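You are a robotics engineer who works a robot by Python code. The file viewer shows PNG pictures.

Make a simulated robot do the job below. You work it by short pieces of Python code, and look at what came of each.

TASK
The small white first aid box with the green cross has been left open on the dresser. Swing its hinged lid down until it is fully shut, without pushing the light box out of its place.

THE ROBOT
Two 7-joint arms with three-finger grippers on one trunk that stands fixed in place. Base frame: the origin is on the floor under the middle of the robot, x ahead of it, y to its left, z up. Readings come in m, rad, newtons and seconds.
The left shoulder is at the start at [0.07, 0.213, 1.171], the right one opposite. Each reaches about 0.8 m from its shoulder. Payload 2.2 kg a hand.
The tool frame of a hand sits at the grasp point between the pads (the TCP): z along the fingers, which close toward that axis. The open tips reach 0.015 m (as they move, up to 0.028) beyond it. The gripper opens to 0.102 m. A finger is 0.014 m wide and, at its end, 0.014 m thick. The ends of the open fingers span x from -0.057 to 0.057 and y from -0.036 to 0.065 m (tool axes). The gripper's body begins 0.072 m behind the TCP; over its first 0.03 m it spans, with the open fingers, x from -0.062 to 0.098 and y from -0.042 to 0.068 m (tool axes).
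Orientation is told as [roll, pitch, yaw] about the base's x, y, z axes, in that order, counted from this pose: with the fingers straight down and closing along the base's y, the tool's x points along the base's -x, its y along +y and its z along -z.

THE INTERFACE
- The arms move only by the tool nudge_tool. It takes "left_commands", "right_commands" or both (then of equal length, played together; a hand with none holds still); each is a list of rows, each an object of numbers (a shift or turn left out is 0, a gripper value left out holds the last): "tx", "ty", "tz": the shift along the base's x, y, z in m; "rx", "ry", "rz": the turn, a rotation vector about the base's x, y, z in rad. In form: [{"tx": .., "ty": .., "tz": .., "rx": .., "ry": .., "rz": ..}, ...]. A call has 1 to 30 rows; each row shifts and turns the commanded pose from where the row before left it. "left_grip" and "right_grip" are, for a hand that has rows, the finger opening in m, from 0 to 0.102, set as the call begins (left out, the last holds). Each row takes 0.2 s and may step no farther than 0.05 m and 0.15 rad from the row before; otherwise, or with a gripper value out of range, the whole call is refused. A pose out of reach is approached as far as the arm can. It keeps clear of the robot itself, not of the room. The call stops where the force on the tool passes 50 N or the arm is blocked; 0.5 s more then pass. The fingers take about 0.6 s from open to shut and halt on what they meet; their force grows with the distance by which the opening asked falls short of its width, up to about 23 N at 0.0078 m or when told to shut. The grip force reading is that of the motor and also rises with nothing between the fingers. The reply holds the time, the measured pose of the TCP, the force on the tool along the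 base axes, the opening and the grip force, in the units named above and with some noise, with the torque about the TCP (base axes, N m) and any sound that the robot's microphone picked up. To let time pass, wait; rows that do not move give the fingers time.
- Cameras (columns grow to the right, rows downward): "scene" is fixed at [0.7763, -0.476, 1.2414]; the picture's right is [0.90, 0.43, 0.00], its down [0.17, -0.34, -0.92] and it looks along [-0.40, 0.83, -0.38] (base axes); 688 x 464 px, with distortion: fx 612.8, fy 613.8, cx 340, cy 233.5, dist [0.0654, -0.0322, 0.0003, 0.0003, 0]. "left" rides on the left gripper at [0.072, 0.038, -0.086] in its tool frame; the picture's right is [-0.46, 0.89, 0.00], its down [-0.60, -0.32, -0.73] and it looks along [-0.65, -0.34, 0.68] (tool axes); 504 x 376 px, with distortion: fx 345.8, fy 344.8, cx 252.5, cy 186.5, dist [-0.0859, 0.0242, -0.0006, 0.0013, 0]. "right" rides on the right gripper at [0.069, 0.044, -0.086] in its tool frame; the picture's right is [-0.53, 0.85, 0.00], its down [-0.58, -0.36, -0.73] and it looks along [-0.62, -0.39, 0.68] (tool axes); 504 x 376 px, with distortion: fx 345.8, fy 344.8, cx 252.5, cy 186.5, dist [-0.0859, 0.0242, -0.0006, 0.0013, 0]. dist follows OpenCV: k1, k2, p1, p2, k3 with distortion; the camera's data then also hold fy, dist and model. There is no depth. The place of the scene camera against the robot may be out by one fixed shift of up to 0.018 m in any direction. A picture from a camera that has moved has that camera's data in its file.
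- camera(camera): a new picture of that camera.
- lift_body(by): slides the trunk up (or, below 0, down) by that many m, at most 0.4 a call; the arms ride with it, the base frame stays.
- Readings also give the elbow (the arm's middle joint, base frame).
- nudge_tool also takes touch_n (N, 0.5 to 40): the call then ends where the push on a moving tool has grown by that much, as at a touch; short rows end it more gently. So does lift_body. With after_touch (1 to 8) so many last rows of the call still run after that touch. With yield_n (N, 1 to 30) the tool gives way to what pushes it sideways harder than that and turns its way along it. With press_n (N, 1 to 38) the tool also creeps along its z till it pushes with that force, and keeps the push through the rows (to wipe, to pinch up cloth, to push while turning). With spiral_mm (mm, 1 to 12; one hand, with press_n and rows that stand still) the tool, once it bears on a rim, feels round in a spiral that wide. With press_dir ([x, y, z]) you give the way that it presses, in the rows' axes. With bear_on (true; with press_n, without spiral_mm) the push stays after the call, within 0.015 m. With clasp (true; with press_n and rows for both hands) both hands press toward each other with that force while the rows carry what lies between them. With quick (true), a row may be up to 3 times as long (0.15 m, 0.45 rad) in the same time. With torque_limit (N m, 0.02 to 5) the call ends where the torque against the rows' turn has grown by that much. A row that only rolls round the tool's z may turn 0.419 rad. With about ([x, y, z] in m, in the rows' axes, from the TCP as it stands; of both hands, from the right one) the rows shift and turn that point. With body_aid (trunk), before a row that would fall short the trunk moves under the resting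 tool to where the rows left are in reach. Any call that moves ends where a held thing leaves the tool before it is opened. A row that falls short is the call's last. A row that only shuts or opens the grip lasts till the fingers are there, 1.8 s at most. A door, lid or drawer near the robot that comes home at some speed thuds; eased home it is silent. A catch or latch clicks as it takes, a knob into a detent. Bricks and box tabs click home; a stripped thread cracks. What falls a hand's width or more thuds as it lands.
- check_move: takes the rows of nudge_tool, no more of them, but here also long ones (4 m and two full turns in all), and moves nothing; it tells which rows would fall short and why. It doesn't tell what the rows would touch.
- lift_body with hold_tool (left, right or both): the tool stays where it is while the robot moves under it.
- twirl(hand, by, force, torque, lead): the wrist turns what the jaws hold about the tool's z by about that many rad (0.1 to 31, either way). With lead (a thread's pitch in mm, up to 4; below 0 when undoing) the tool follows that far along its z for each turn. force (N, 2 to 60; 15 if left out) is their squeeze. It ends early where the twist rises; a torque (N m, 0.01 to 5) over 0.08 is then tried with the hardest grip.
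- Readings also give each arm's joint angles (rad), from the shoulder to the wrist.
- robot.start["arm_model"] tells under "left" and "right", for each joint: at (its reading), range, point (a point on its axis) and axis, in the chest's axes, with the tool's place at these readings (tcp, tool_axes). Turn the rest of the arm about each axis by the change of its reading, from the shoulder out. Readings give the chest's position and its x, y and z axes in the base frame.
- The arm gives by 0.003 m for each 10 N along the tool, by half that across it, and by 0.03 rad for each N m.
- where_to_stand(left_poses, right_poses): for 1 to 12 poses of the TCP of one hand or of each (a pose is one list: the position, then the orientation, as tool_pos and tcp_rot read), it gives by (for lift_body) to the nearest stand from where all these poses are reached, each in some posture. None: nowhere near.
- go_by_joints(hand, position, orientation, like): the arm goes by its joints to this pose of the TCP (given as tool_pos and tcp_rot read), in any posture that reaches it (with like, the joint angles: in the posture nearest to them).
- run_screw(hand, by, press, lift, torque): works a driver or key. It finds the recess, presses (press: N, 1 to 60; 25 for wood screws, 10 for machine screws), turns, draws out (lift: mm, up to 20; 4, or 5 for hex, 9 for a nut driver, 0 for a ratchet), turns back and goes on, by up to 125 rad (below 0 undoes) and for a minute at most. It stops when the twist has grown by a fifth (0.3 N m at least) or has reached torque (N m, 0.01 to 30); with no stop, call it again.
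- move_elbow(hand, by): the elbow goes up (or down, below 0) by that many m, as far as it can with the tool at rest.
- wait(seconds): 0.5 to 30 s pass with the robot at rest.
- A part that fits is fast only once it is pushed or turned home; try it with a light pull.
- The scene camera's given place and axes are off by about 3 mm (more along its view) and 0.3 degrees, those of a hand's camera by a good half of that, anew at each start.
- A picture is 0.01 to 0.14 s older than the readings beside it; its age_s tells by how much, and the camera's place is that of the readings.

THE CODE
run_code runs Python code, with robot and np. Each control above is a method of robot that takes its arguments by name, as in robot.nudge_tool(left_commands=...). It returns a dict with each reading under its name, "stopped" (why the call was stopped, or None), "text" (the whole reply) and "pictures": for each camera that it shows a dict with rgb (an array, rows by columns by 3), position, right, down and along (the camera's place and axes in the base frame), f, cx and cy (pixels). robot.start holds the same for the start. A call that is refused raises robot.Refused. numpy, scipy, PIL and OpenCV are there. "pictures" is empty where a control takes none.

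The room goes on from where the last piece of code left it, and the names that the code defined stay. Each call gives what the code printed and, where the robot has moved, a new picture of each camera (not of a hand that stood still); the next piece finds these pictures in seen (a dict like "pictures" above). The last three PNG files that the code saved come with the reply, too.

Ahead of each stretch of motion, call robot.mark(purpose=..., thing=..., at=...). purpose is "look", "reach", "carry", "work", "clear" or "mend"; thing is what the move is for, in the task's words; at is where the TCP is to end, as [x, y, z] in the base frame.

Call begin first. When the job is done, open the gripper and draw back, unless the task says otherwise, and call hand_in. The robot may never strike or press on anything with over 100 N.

Request:
begin()

```text
The code runs in /workdir/runs/start0.
time: 0.0
left_tool_pos: [0.4948, 0.2885, 1.1194]
left_tcp_rot: [0.001, -0.001, -0.001]
left_wrist_force: [0.5, 0.4, -0.4]
left_torque: [0.01, 0.02, 0.02]
left_grip_width: 0.0998
left_grip_force: 0.1
left_joint angles: [1.721, 0.866, -1.25, 1.518, -1.487, 2.011, -2.454]
left_elbow: [0.283, 0.4244, 1.2116]
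right_tool_pos: [0.4981, -0.119, 1.1182]
right_tcp_rot: [0.0, 0.0, -0.001]
right_wrist_force: [0.3, -1.0, 0.0]
right_torque: [0.0, 0.0, 0.02]
right_grip_width: 0.0997
right_grip_force: 0.1
right_joint angles: [1.688, 0.464, -1.203, 1.482, -1.496, 1.998, -2.087]
right_elbow: [0.3506, -0.3252, 1.2132]
trunk travel left (down, up): [-0.708, 0.232]
chest position: [0.0002, -0.0004, 1.1706]
chest axes: [[1.0, 0.0004, 0.0], [-0.0004, 1.0, 0.0], [0.0, 0.0, 1.0]]
at 0 s; pictures: scene, right, left
```

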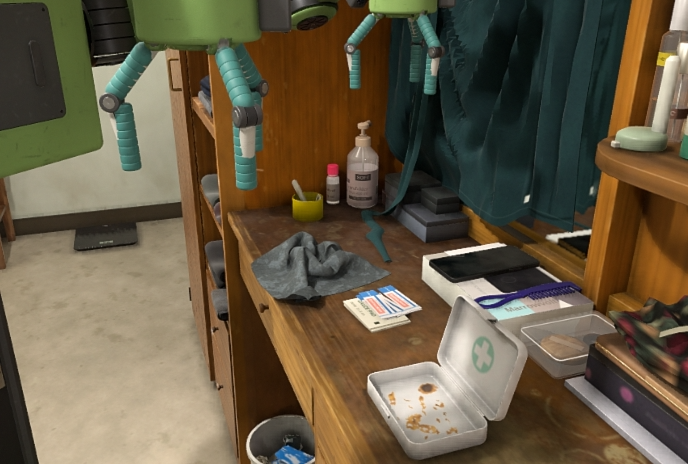

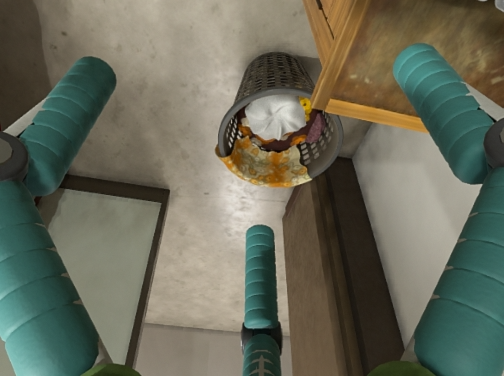

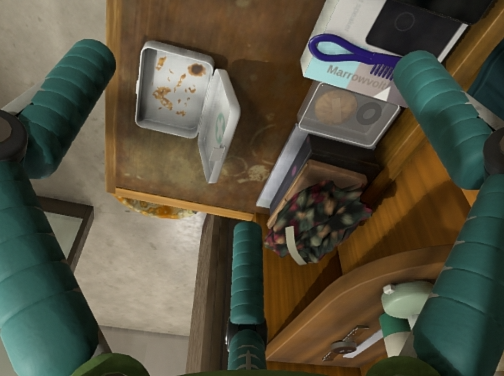

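```python
from PIL import Image
import cv2
P=robot.start['pictures']
for k,v in P.items():
    print(k,{a:(b if a!='rgb' else b.shape) for a,b in v.items()})
def crop(p,box,s,name):
    im=Image.fromarray(p['rgb']).crop(box); im=im.resize((im.width*s,im.height*s),Image.LANCZOS); im.save(name)
crop(P['scene'],(350,280,550,464),5,'a.png')
crop(P['left'],(110,20,270,200),6,'b.png')
print(robot.start['arm_model'])
```

```text
scene {'position': array([ 0.7763, -0.476 ,  1.2414]), 'right': array([0.901 , 0.4339, 0.    ]), 'down': array([ 0.1653, -0.3432, -0.9246]), 'along': array([-0.4012,  0.833 , -0.3809]), 'f': 612.8, 'cx': 340.0, 'cy': 233.5, 'fy': 613.8, 'dist': array([ 0.0654, -0.0322,  0.0003,  0.0003,  0.    ]), 'model': 'radial', 'age_s': 0.03, 'rgb': (464, 688, 3)}
right {'position': array([ 0.4289, -0.0746,  1.2038]), 'right': array([0.5338, 0.8457, 0.0012]), 'down': array([ 0.5761, -0.3647,  0.7315]), 'along': array([ 0.619 , -0.3897, -0.6819]), 'f': 345.8, 'cx': 252.5, 'cy': 186.5, 'fy': 344.8, 'dist': array([-0.0859,  0.0242, -0.0006,  0.0013,  0.    ]), 'model': 'radial', 'age_s': 0.033, 'rgb': (376, 504, 3)}
left {'position': array([0.4215, 0.3269, 1.2056]), 'right': array([ 4.633e-01,  8.862e-01, -6.000e-04]), 'down': array([ 0.6053, -0.3159,  0.7307]), 'along': array([ 0.6474, -0.3388, -0.6827]), 'f': 345.8, 'cx': 252.5, 'cy': 186.5, 'fy': 344.8, 'dist': array([-0.0859,  0.0242, -0.0006,  0.0013,  0.    ]), 'model': 'radial', 'age_s': 0.02, 'rgb': (376, 504, 3)}
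{'left': {'at': [1.72142, 0.86533, -1.24948, 1.51826, -1.48737, 2.00992, -2.45358], 'range': [[-1.15192, 2.96706], [-0.40143, 2.56563], [-2.56563, 2.56563], [0.03491, 2.51327], [-2.86234, 2.86234], [-2.00713, 2.00713], [-3.00197, 3.00197]], 'point': [[0.07, 0.1462, 0.0], [0.07, 0.2133, 0.0], [0.128, 0.2822, 0.0088], [0.2825, 0.4252, 0.0414], [0.3622, 0.3968, 0.0815], [0.4946, 0.2881, 0.162], [0.4946, 0.2881, 0.107]], 'axis': [[0.0, -1.0, 0.0], [-0.1501, 0.0, 0.9887], [-0.641, -0.7614, -0.0973], [0.3801, -0.2048, -0.902], [-0.6995, 0.5744, -0.4252], [0.6347, 0.7727, -0.0003], [0.0002, 0.0003, 1.0]], 'slides': [False, False, False, False, False, False, False], 'tcp': [0.4946, 0.288, -0.0515], 'tool_axes': [[-1.0, -0.0003, 0.0002], [-0.0003, 1.0, -0.0003], [-0.0002, -0.0003, -1.0]]}, 'right': {'at': [1.68843, 0.46391, -1.20271, 1.48248, -1.49505, 1.9977, -2.08689], 'range': [[-1.15192, 2.96706], [-0.40143, 2.56563], [-2.56563, 2.56563], [0.03491, 2.51327], [-2.86234, 2.86234], [-2.00713, 2.00713], [-3.00197, 3.00197]], 'point': [[0.07, -0.1462, 0.0], [0.07, -0.2133, 0.0], [0.1504, -0.2538, 0.0095], [0.3486, -0.3243, 0.0433], [0.4131, -0.2687, 0.0822], [0.4981, -0.1188, 0.1606], [0.4981, -0.1188, 0.1056]], 'axis': [[0.0, -1.0, 0.0], [0.1174, 0.0, -0.9931], [0.8881, -0.4475, 0.1049], [-0.2694, -0.3218, 0.9077], [0.4493, 0.7917, 0.414], [-0.8698, 0.4935, 0.0002], [-0.0001, 0.0001, -1.0]], 'slides': [False, False, False, False, False, False, False], 'tcp': [0.4981, -0.1188, -0.0529], 'tool_axes': [[-1.0, -0.0001, 0.0001], [-0.0001, 1.0, 0.0001], [-0.0001, 0.0001, -1.0]]}}
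at 0 s; pictures: a.png, b.png
```

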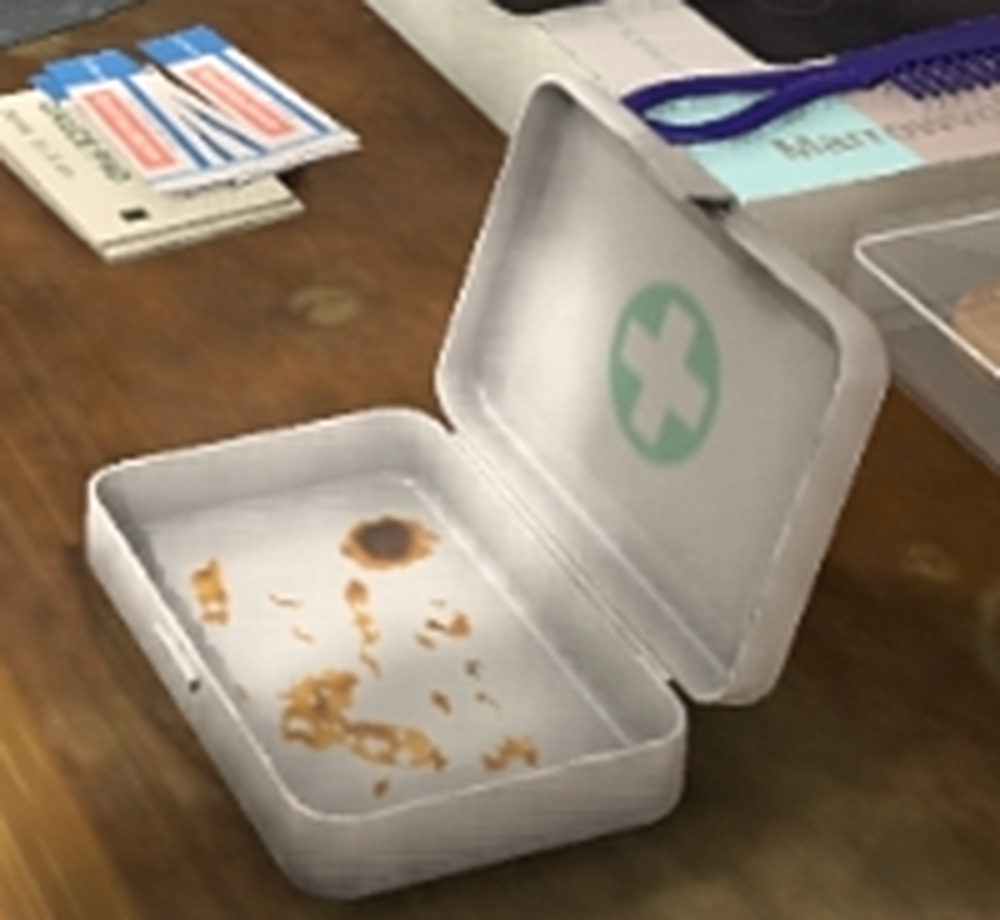

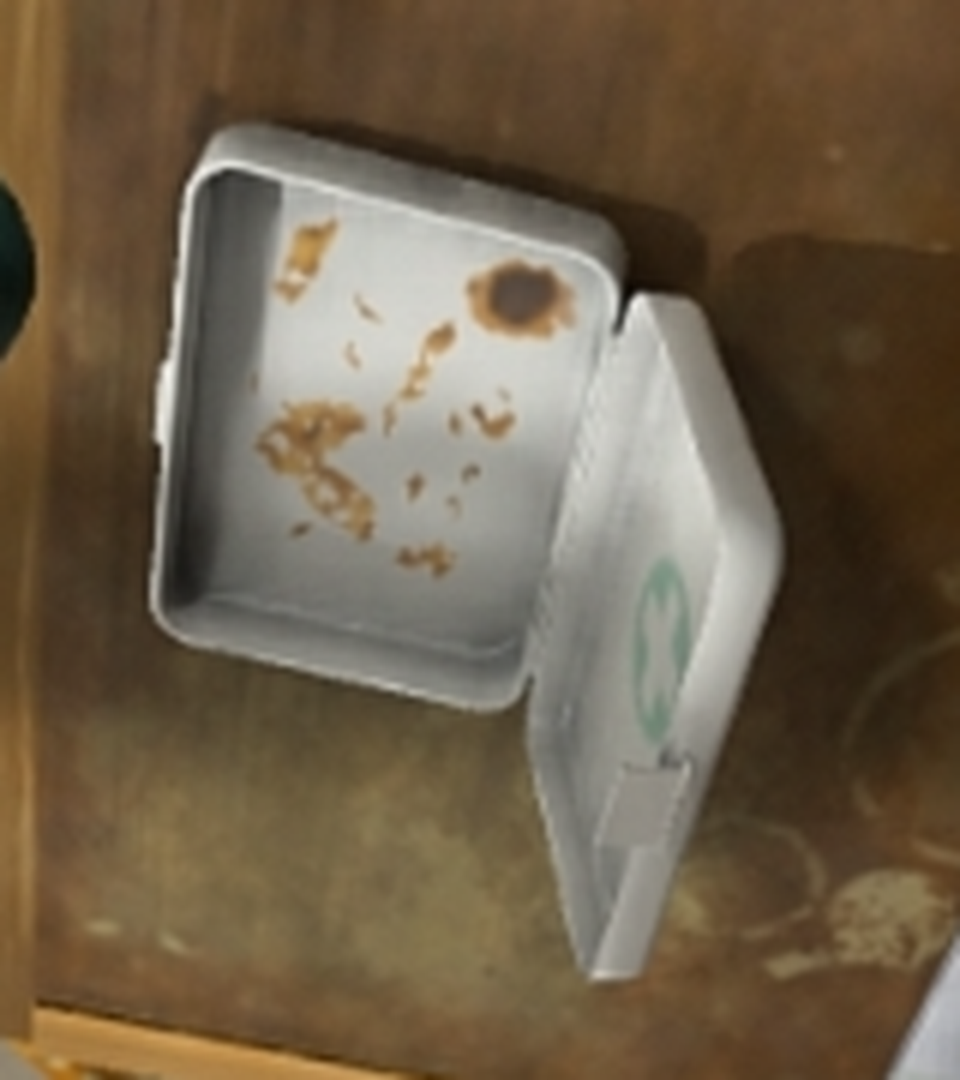

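```python
def K(p): return np.array([[p['f'],0,p['cx']],[0,p['fy'],p['cy']],[0,0,1.]])
def Rm(p): return np.array([p['right'],p['down'],p['along']])
def ray(p,uv):
    n=cv2.undistortPoints(np.array([[uv]],float),K(p),np.array(p['dist'],float))[0,0]
    d=Rm(p).T@np.array([n[0],n[1],1]); return np.array(p['position']),d/np.linalg.norm(d)
def proj(p,X):
    X=np.atleast_2d(X); c=(X-p['position'])@Rm(p).T
    return cv2.projectPoints(c,np.zeros(3),np.zeros(3),K(p),np.array(p['dist'],float))[0][:,0]
def tri(*rs):
    A=sum(np.eye(3)-np.outer(d,d) for o,d in rs); b=sum((np.eye(3)-np.outer(d,d))@o for o,d in rs)
    X=np.linalg.solve(A,b); return X,[ (np.eye(3)-np.outer(d,d))@(X-o) for o,d in rs]
def onz(p,uv,z):
    o,d=ray(p,uv); return o+d*(z-o[2])/d[2]
S=lambda x,y:(350+x/5-.5,280+y/5-.5)
L=lambda x,y:(110+x/6-.5,20+y/6-.5)
prs={'dark':((385,540),(520,295)),'br':((512,752),(428,558)),'l':((210,590),(308,255)),'sm':((380,787),(301,529)),'s2':((440,700),(415,487)),'cross':((665,373),(662,650)),'catch':((178,655),(163,405))}
for k,(a,b) in prs.items():
    X,e=tri(ray(P['scene'],S(*a)),ray(P['left'],L(*b))); print(k,X.round(4),e[0].round(4))
crop(P['scene'],(0,0,688,464),2,'a.png')
crop(P['left'],(0,0,504,376),3,'b.png')
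crop(P['right'],(0,0,504,376),3,'c.png')
```

```text
dark [0.5933 0.1509 0.7661] [-0.0017 -0.0008 -0.0004]
br [0.6434 0.089  0.7656] [-0.002  -0.0009 -0.0005]
l [0.5614 0.1137 0.7659] [-0.0011 -0.0005 -0.0001]
sm [0.6205 0.0655 0.7653] [-0.0015 -0.0006 -0.0003]
s2 [0.6239 0.0987 0.766 ] [-0.0016 -0.0007 -0.0004]
cross [0.6567 0.156  0.8303] [-0.0022 -0.001  -0.0009]
catch [0.5702 0.0684 0.7819] [-0.0014 -0.0006 -0.0001]
at 0 s; pictures: a.png, b.png, c.png
```

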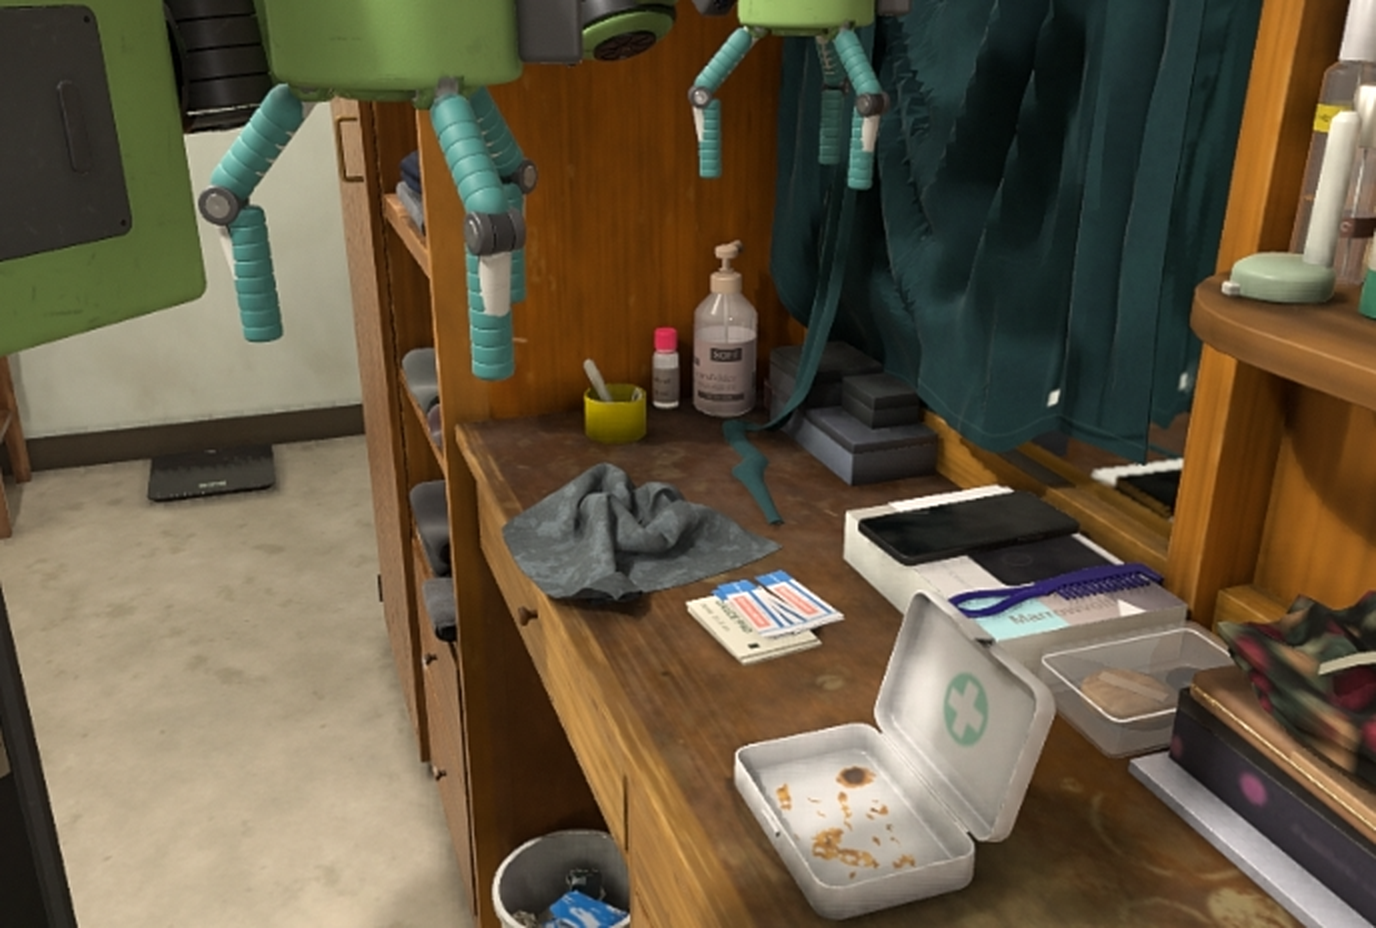

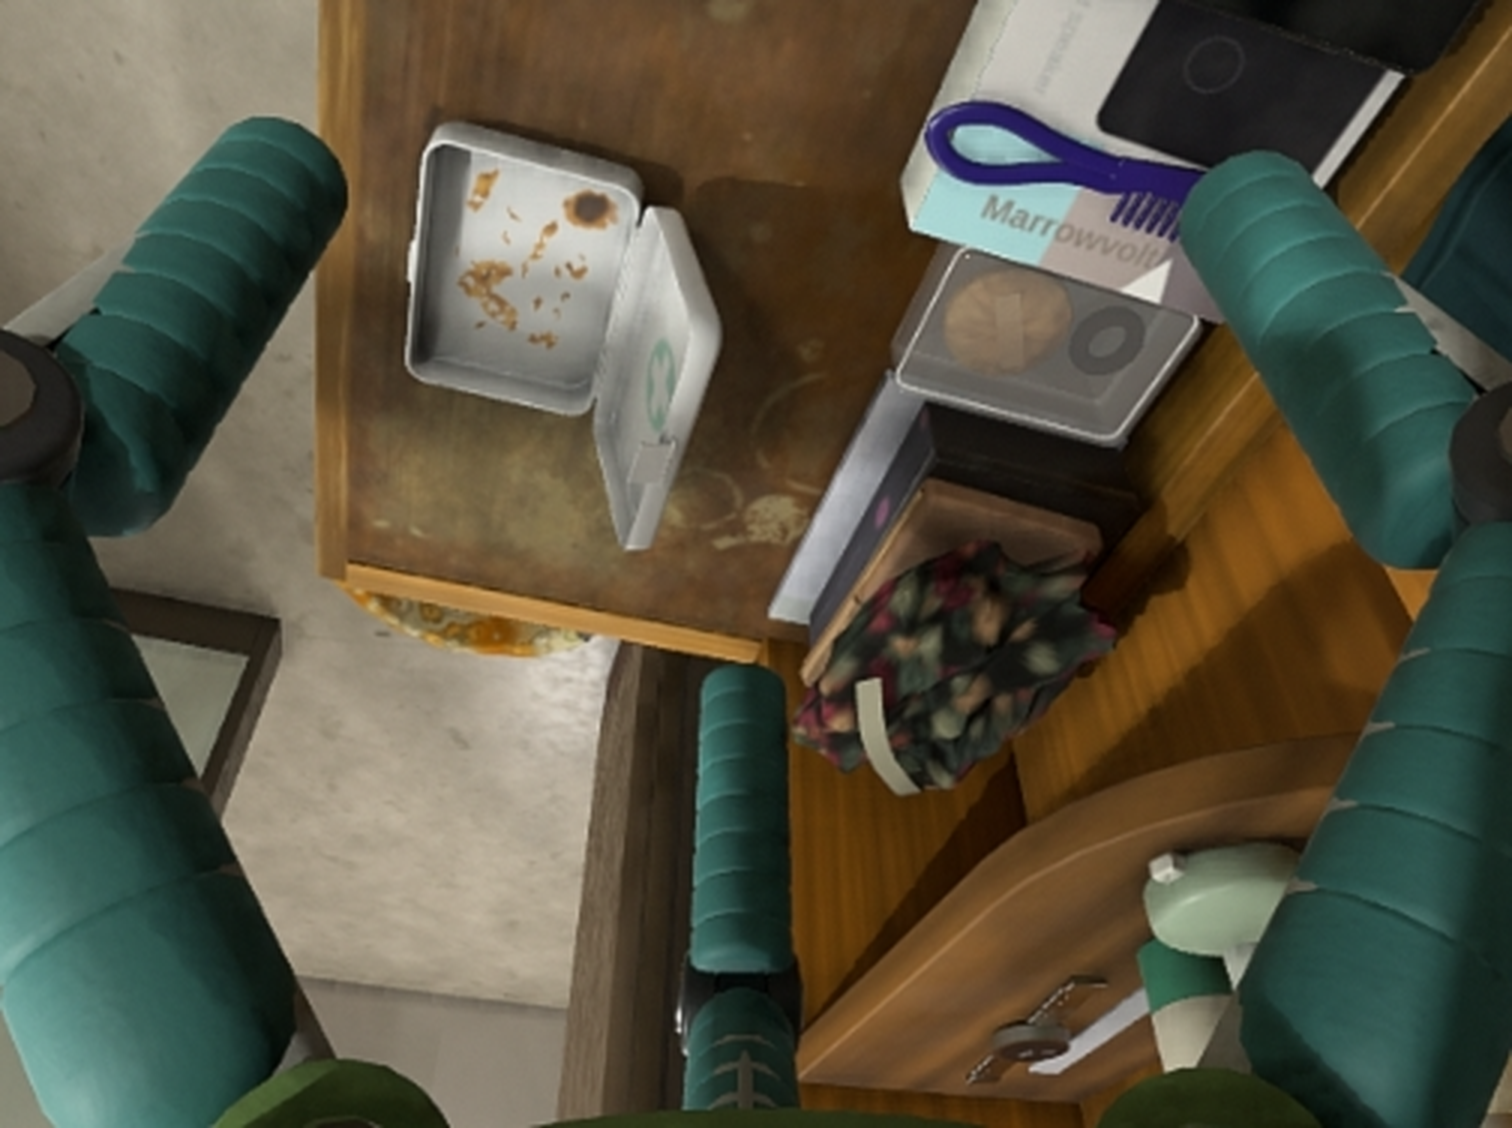

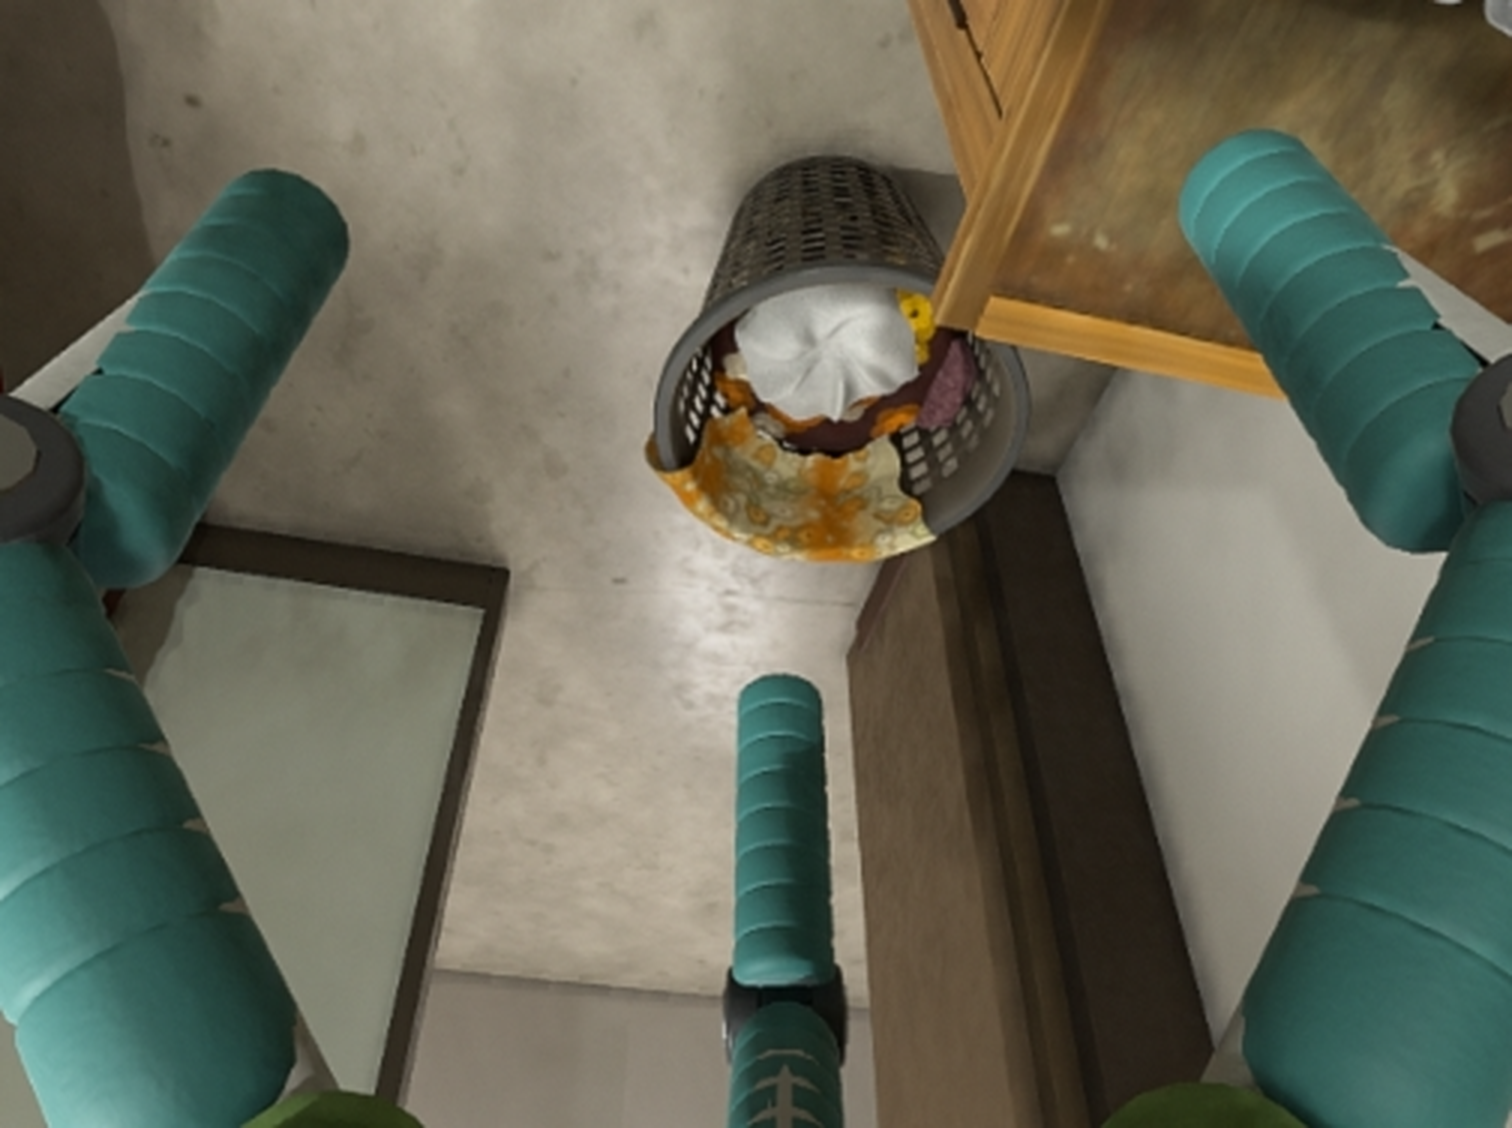

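```python
T=lambda x,y:(x/3-.5,y/3-.5)
for a,b in [((383,524),(1062,230)),((416,530),(1100,240)),((347,564),(990,295)),((320,578),(936,326))]:
    X,e=tri(ray(P['left'],T(*a)),ray(P['right'],T(*b))); print(X.round(4),e[0].round(4))
def avg(cam,n=8):
    ps=[robot.camera(camera=cam)['pictures'][cam] for _ in range(n)]
    p=dict(ps[-1]); p['rgb']=np.mean([q['rgb'] for q in ps],0).round().astype(np.uint8)
    for k in ('position','right','down','along'): p[k]=np.mean([q[k] for q in ps],0)
    return p
Q={c:avg(c,4) for c in ('scene','left','right')}
crop(Q['left'],(95,150,275,230),8,'a.png')
crop(Q['right'],(300,0,504,140),7,'b.png')
crop(Q['scene'],(80,0,480,210),4,'c.png')
```

```text
[ 0.7108 -0.0847  0.76  ] [0.0021 0.     0.0014]
[ 0.7256 -0.071   0.759 ] [ 0.0024 -0.      0.0016]
[ 0.7247 -0.1277  0.763 ] [0.0016 0.     0.0011]
[ 0.7302 -0.1591  0.758 ] [0.0018 0.     0.0013]
at 0 s; pictures: a.png, b.png, c.png
```

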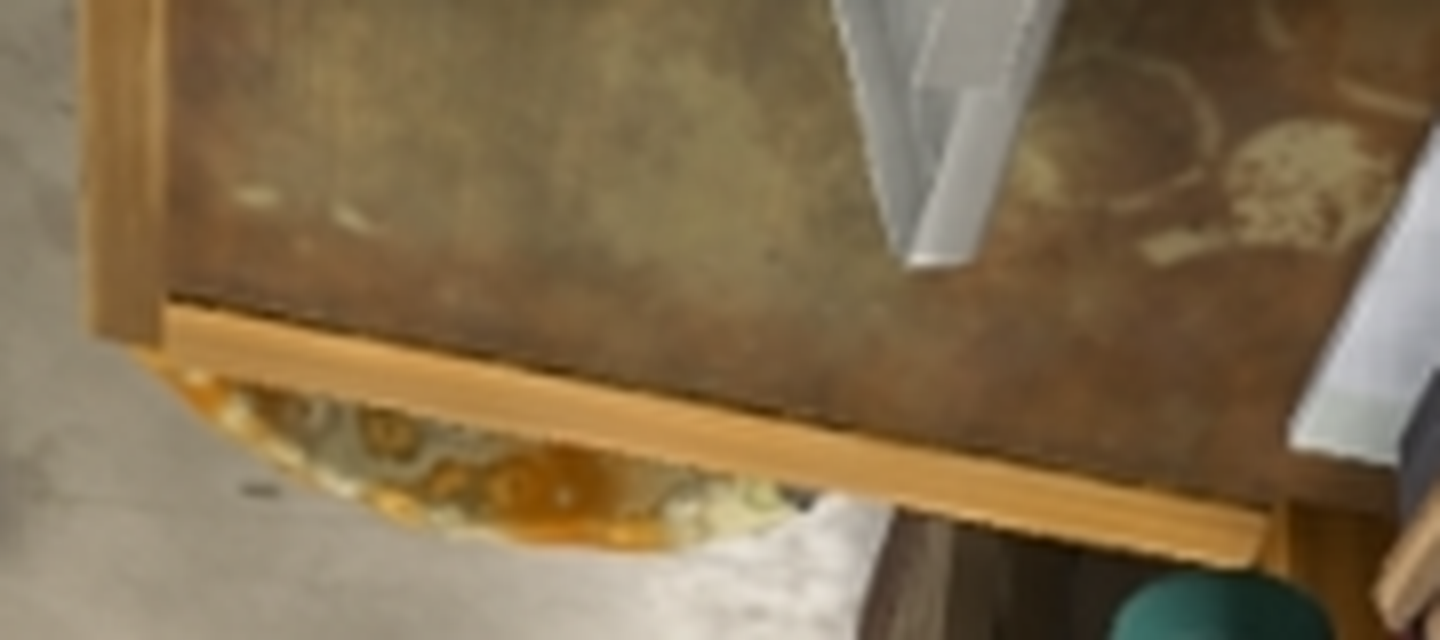

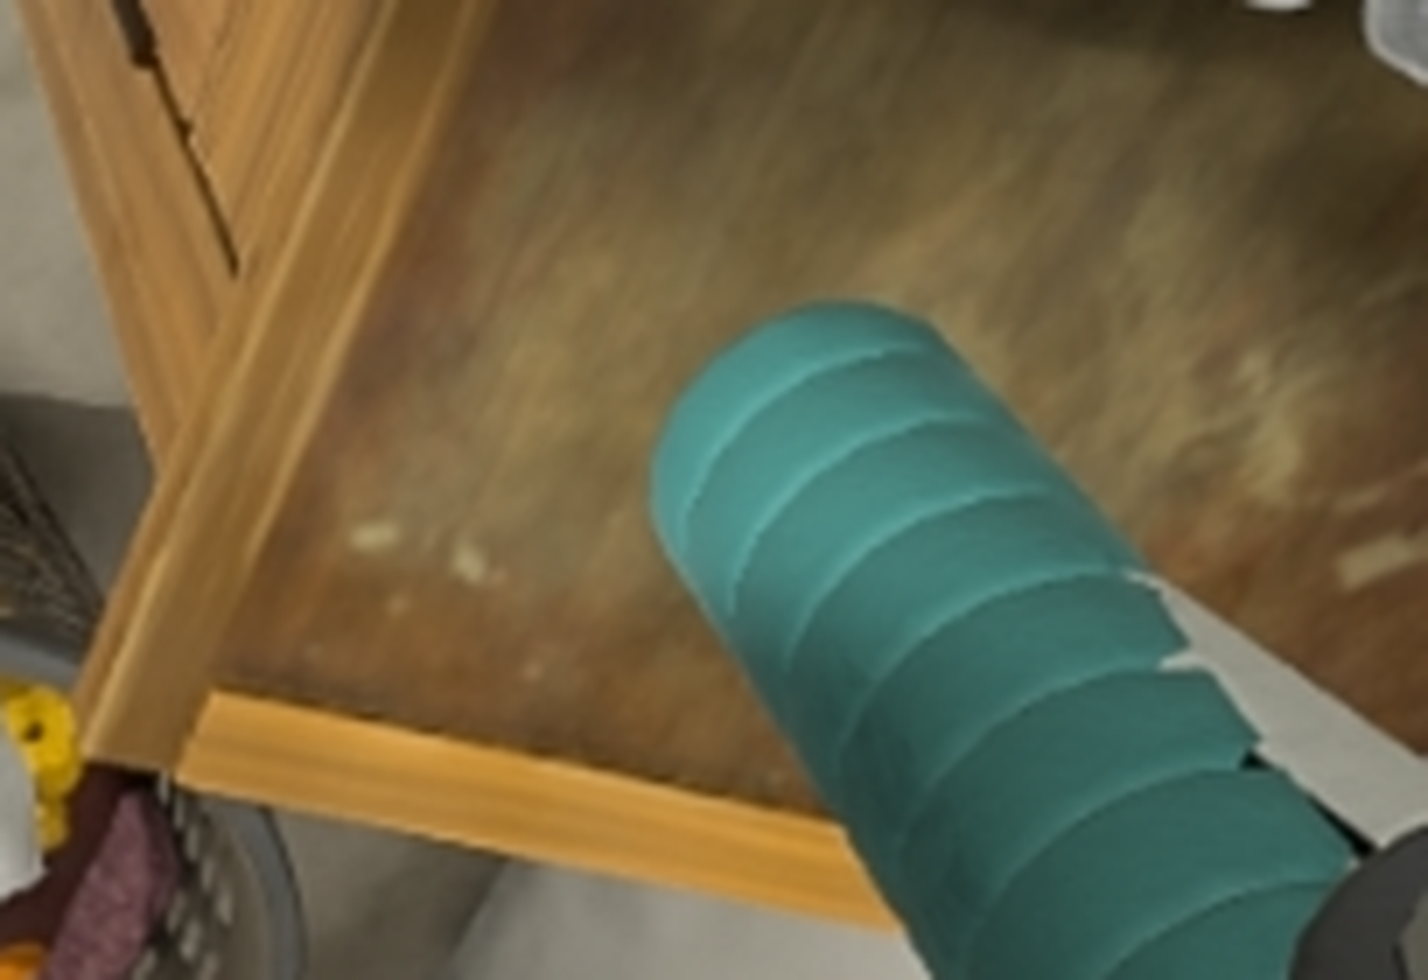

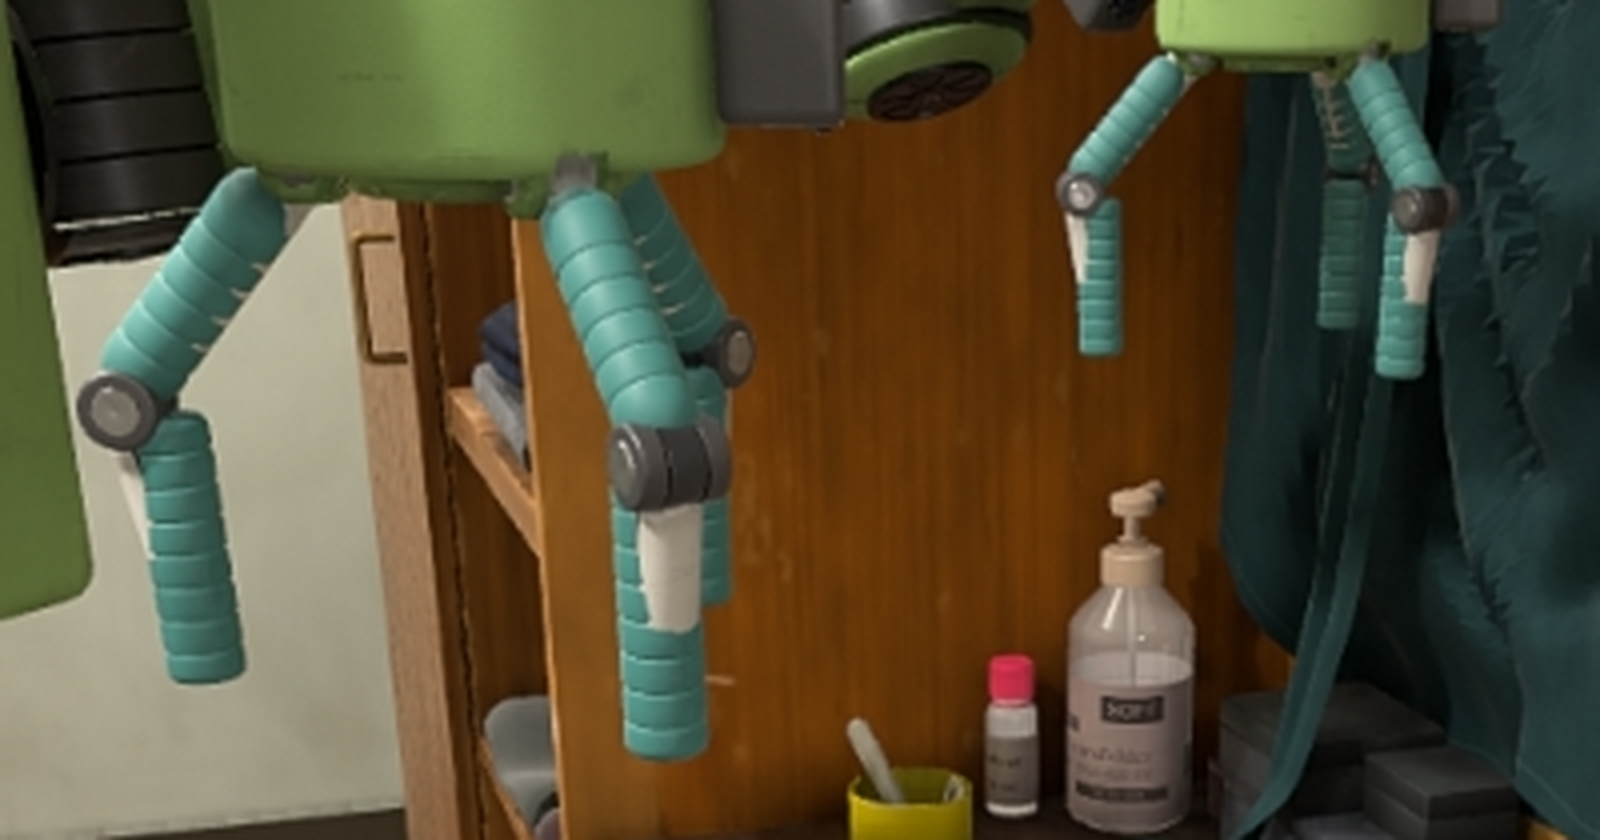

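```python
from scipy.optimize import least_squares
from scipy.spatial.transform import Rotation as Rot
tips=[];uv=[]
for tcp,pp in [(robot.start['right_tool_pos'],[(207,675),(666,750),(700,598)]),(robot.start['left_tool_pos'],[(1101,351),(1400,374),(1338,324)])]:
    for off,q in zip([(-.0494,-.0285),(.0494,-.0285),(0,.057)],pp):
        tips.append(np.array(tcp)+[off[0],off[1],-.015]); uv.append((80+q[0]/4-.5,q[1]/4-.5))
tips=np.array(tips);uv=np.array(uv)
print(proj(P['scene'],tips)-uv)
def sh(s):
    p=dict(P['scene']); p['position']=P['scene']['position']+s; return p
r=least_squares(lambda s:(proj(sh(s),tips)-uv).ravel(),np.zeros(3)); print(r.x,r.fun.round(1))
SH=r.x
for k,(a,b) in prs.items():
    X,e=tri(ray(sh(SH),S(*a)),ray(Q['left'],L(*b))); print(k,X.round(4),e[0].round(4))
crop(Q['scene'],(350,280,550,464),5,'a.png')
crop(Q['left'],(110,20,270,200),6,'b.png')
```

```text
[[ 2.98470956 12.45019555]
 [ 0.61798397 13.00484494]
 [-0.15261369 11.67225102]
 [ 1.5981146   6.89121339]
 [-0.04064072  6.97781879]
 [ 0.51563014  6.54761507]]
[ 0.00098657 -0.0007931  -0.00899798] [ 1.1  0.3 -0.7 -0.1 -1.2  0.7  1.2 -0.3 -0.2 -0.6  0.4 -0.3]
dark [0.5955 0.1479 0.759 ] [-0.0012 -0.0005 -0.0003]
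br [0.6458 0.0854 0.7593] [-0.0013 -0.0006 -0.0003]
l [0.5634 0.1103 0.7591] [-0.001  -0.0004 -0.0001]
sm [0.6228 0.0617 0.7592] [-0.001  -0.0005 -0.0002]
s2 [0.6262 0.0952 0.7596] [-0.001  -0.0005 -0.0002]
cross [0.6594 0.1527 0.8237] [-0.001  -0.0005 -0.0004]
catch [0.5724 0.0645 0.7755] [-0.0013 -0.0006 -0.0001]
at 0 s; pictures: a.png, b.png
```

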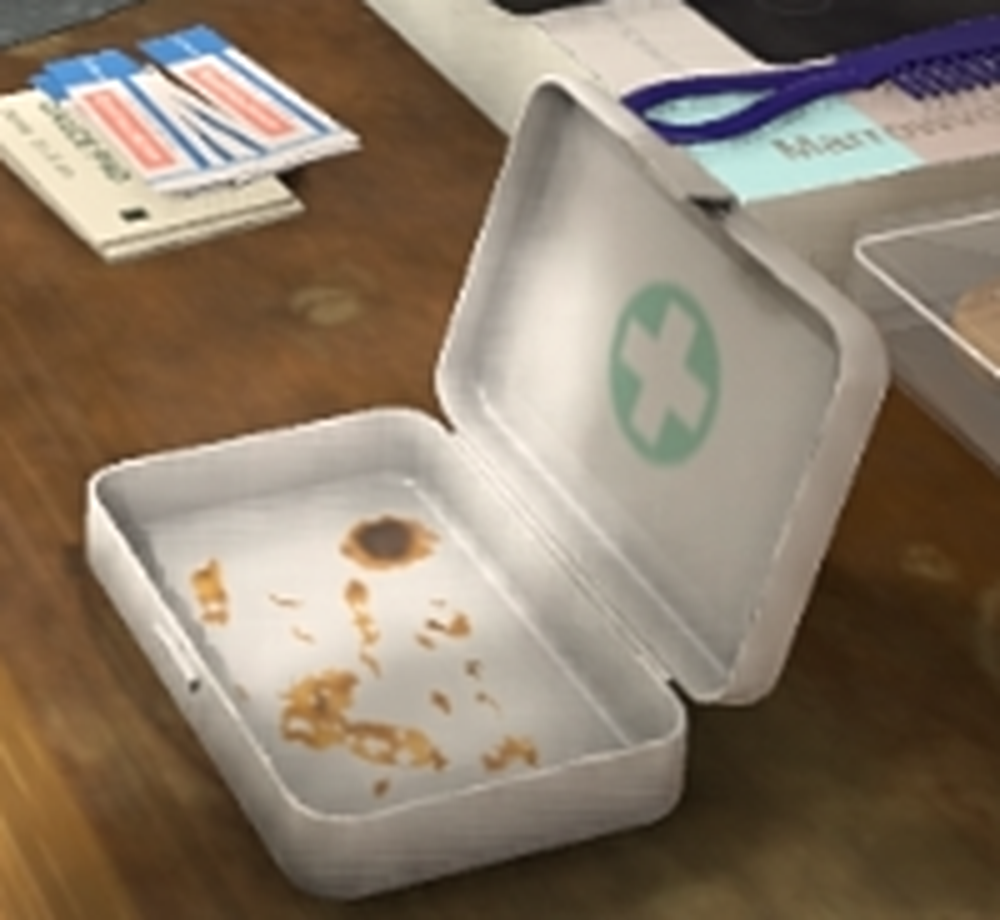

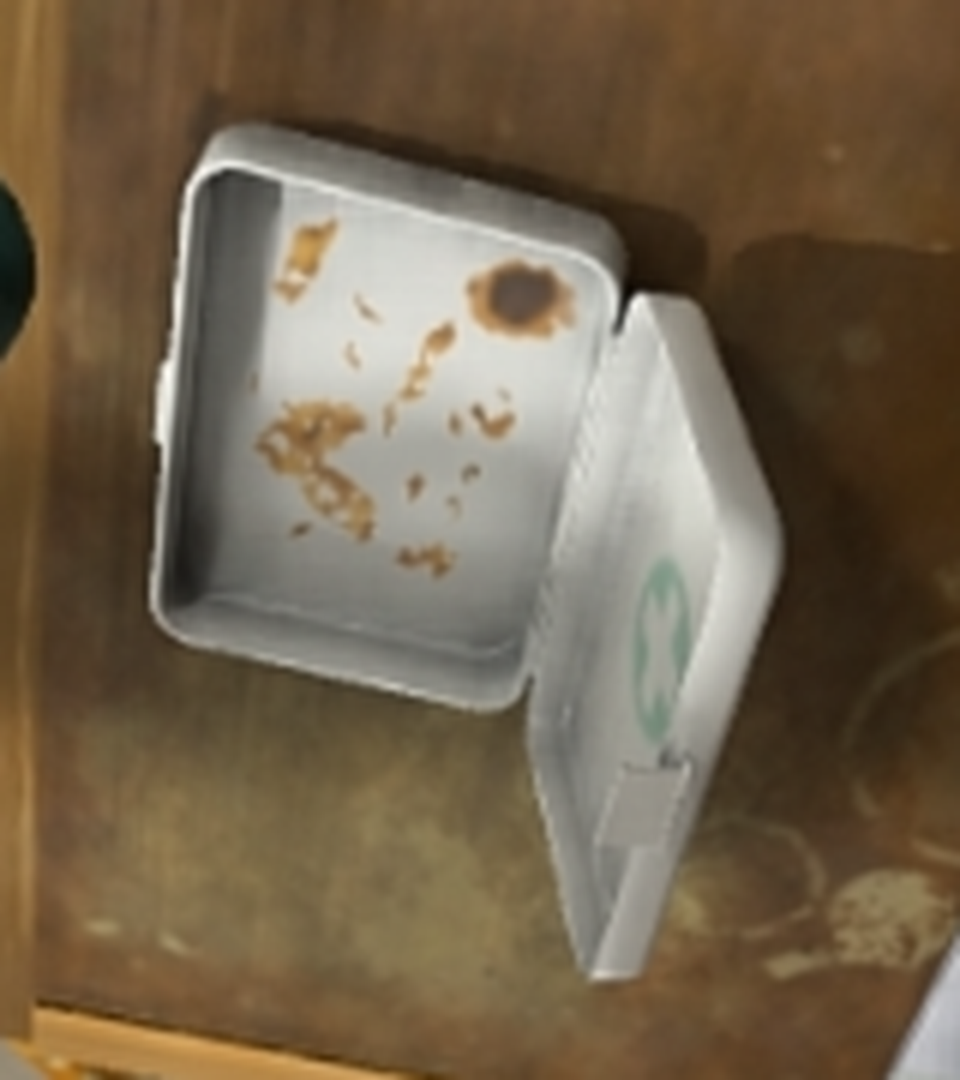

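```python
def SC(p):
    p=dict(p); p['position']=np.array(P['scene']['position'])+SH; return p
def rr(Lg,D,r,n=12):
    pts=[]
    for (sx,sy,a0) in [(1,1,0),(-1,1,90),(-1,-1,180),(1,-1,270)]:
        for a in np.radians(np.linspace(a0,a0+90,n)):
            pts.append((D/2+sx*(D/2-r)+r*np.cos(a),sy*(Lg/2-r)+r*np.sin(a)))
    pts.append(pts[0]); return np.array(pts)
def model(m):
    hx,hy,hz,yaw,Lg,D,r,a,t,h=m
    u=np.array([np.cos(yaw),np.sin(yaw),0]); v=np.array([-u[1],u[0],0]); z=np.array([0,0,1.]); H=np.array([hx,hy,hz])
    c=rr(Lg,D,r)
    rim=H+c[:,:1]*u+c[:,1:]*v
    ul=np.cos(a)*u+np.sin(a)*z; nl=-np.sin(a)*u+np.cos(a)*z
    lid=H+c[:,:1]*ul+c[:,1:]*v
    return dict(rim=rim,bot=rim-h*z,lid=lid,top=lid+t*nl)
obs={('s','rim'):[(95,480),(130,462),(250,436),(370,412),(420,415),(455,435),(680,705),(680,735),(640,752),(500,783),(350,818),(305,812),(280,780),(220,685),(130,545)],
('l','rim'):[(195,185),(230,165),(300,180),(450,222),(580,258),(612,290),(600,350),(525,680),(490,707),(400,692),(250,658),(180,638),(157,605),(165,500),(180,300)],
('s','lid'):[(440,385),(470,280),(510,150),(535,90),(560,85),(620,138),(780,275),(835,335),(840,380),(800,490),(750,630),(725,690),(700,698)],
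('l','lid'):[(635,298),(660,350),(700,460),(720,530),(718,580),(690,690),(620,880),(592,975),(560,870),(535,770),(528,720)],
('s','top'):[(885,365),(850,480),(800,630),(775,690),(800,255),(860,310),(620,105)],
('l','top'):[(695,305),(740,410),(780,520),(780,570),(740,680),(690,810),(640,970)],
('s','bot'):[(330,897),(450,872),(600,835),(670,815),(280,865),(200,740),(100,580)],
('l','bot'):[(240,125),(400,160),(590,212)]}
cams={'s':(SC(Q['scene']),S),'l':(Q['left'],L)}
def dpoly(q,poly):
    a=poly[:-1];b=poly[1:];d=b-a;t=np.clip(((q-a)*d).sum(1)/((d*d).sum(1)+1e-12),0,1)
    return np.linalg.norm(a+t[:,None]*d-q,axis=1).min()
def res(m):
    M=model(m);o=[]
    for (c,k),pts in obs.items():
        p,f=cams[c];pl=proj(p,M[k]); o+=[dpoly(np.array(f(*q)),pl) for q in pts]
    return np.array(o)
r=least_squares(res,[.635,.135,.782,np.radians(-135),.13,.09,.012,1.9,.012,.024],x_scale=[.01,.01,.01,.1,.01,.01,.01,.1,.01,.01])
m0=r.x;print(m0.round(4),np.degrees(m0[[3,7]]),np.sqrt((r.fun**2).mean()))
def overlay(p,m,box,s,name,keys=('rim','bot','lid','top')):
    im=np.array(Image.fromarray(p['rgb']).crop(box).resize(((box[2]-box[0])*s,(box[3]-box[1])*s),Image.LANCZOS))
    for k,col in zip(keys,[(255,0,0),(0,255,0),(0,0,255),(255,255,0)]):
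        pl=(proj(p,model(m)[k])+.5-box[:2])*s
        cv2.polylines(im,[pl.round().astype(np.int32)],False,col,1,cv2.LINE_AA)
    Image.fromarray(im).save(name)
overlay(cams['s'][0],m0,(350,280,550,464),5,'a.png');overlay(Q['left'],m0,(110,20,270,200),6,'b.png')
# surroundings
S2=lambda x,y:(x/2-.5,y/2-.5)
for k,a,b in [('clearbox',(1043,657),(960,250)),('clearbox2',(1112,722),(897,378)),('tape',(1231,289),(1164,867)),('combend',(952,603),(930,135)),('pink',(1254,789),(883,512))]:
    X,e=tri(ray(cams['s'][0],S2(*a)),ray(Q['left'],T(*b))); print(k,X.round(4),e[0].round(4))
```

```text
[ 0.6419  0.1345  0.7799 -2.3518  0.134   0.0963  0.0135  1.8413  0.0123
  0.0207] [-134.74912736  105.49856679] 0.8896197567555282
clearbox [0.6804 0.2954 0.7867] [-0.0017 -0.0008 -0.001 ]
clearbox2 [0.7346 0.2416 0.7837] [-0.0004 -0.0002 -0.0003]
tape [0.7583 0.2999 1.0527] [-0.0003 -0.0001 -0.0006]
combend [0.6133 0.3042 0.8085] [-0.0019 -0.0009 -0.0009]
pink [0.8162 0.2002 0.7876] [-0.0011 -0.0005 -0.0009]
at 0 s; pictures: a.png, b.png
```

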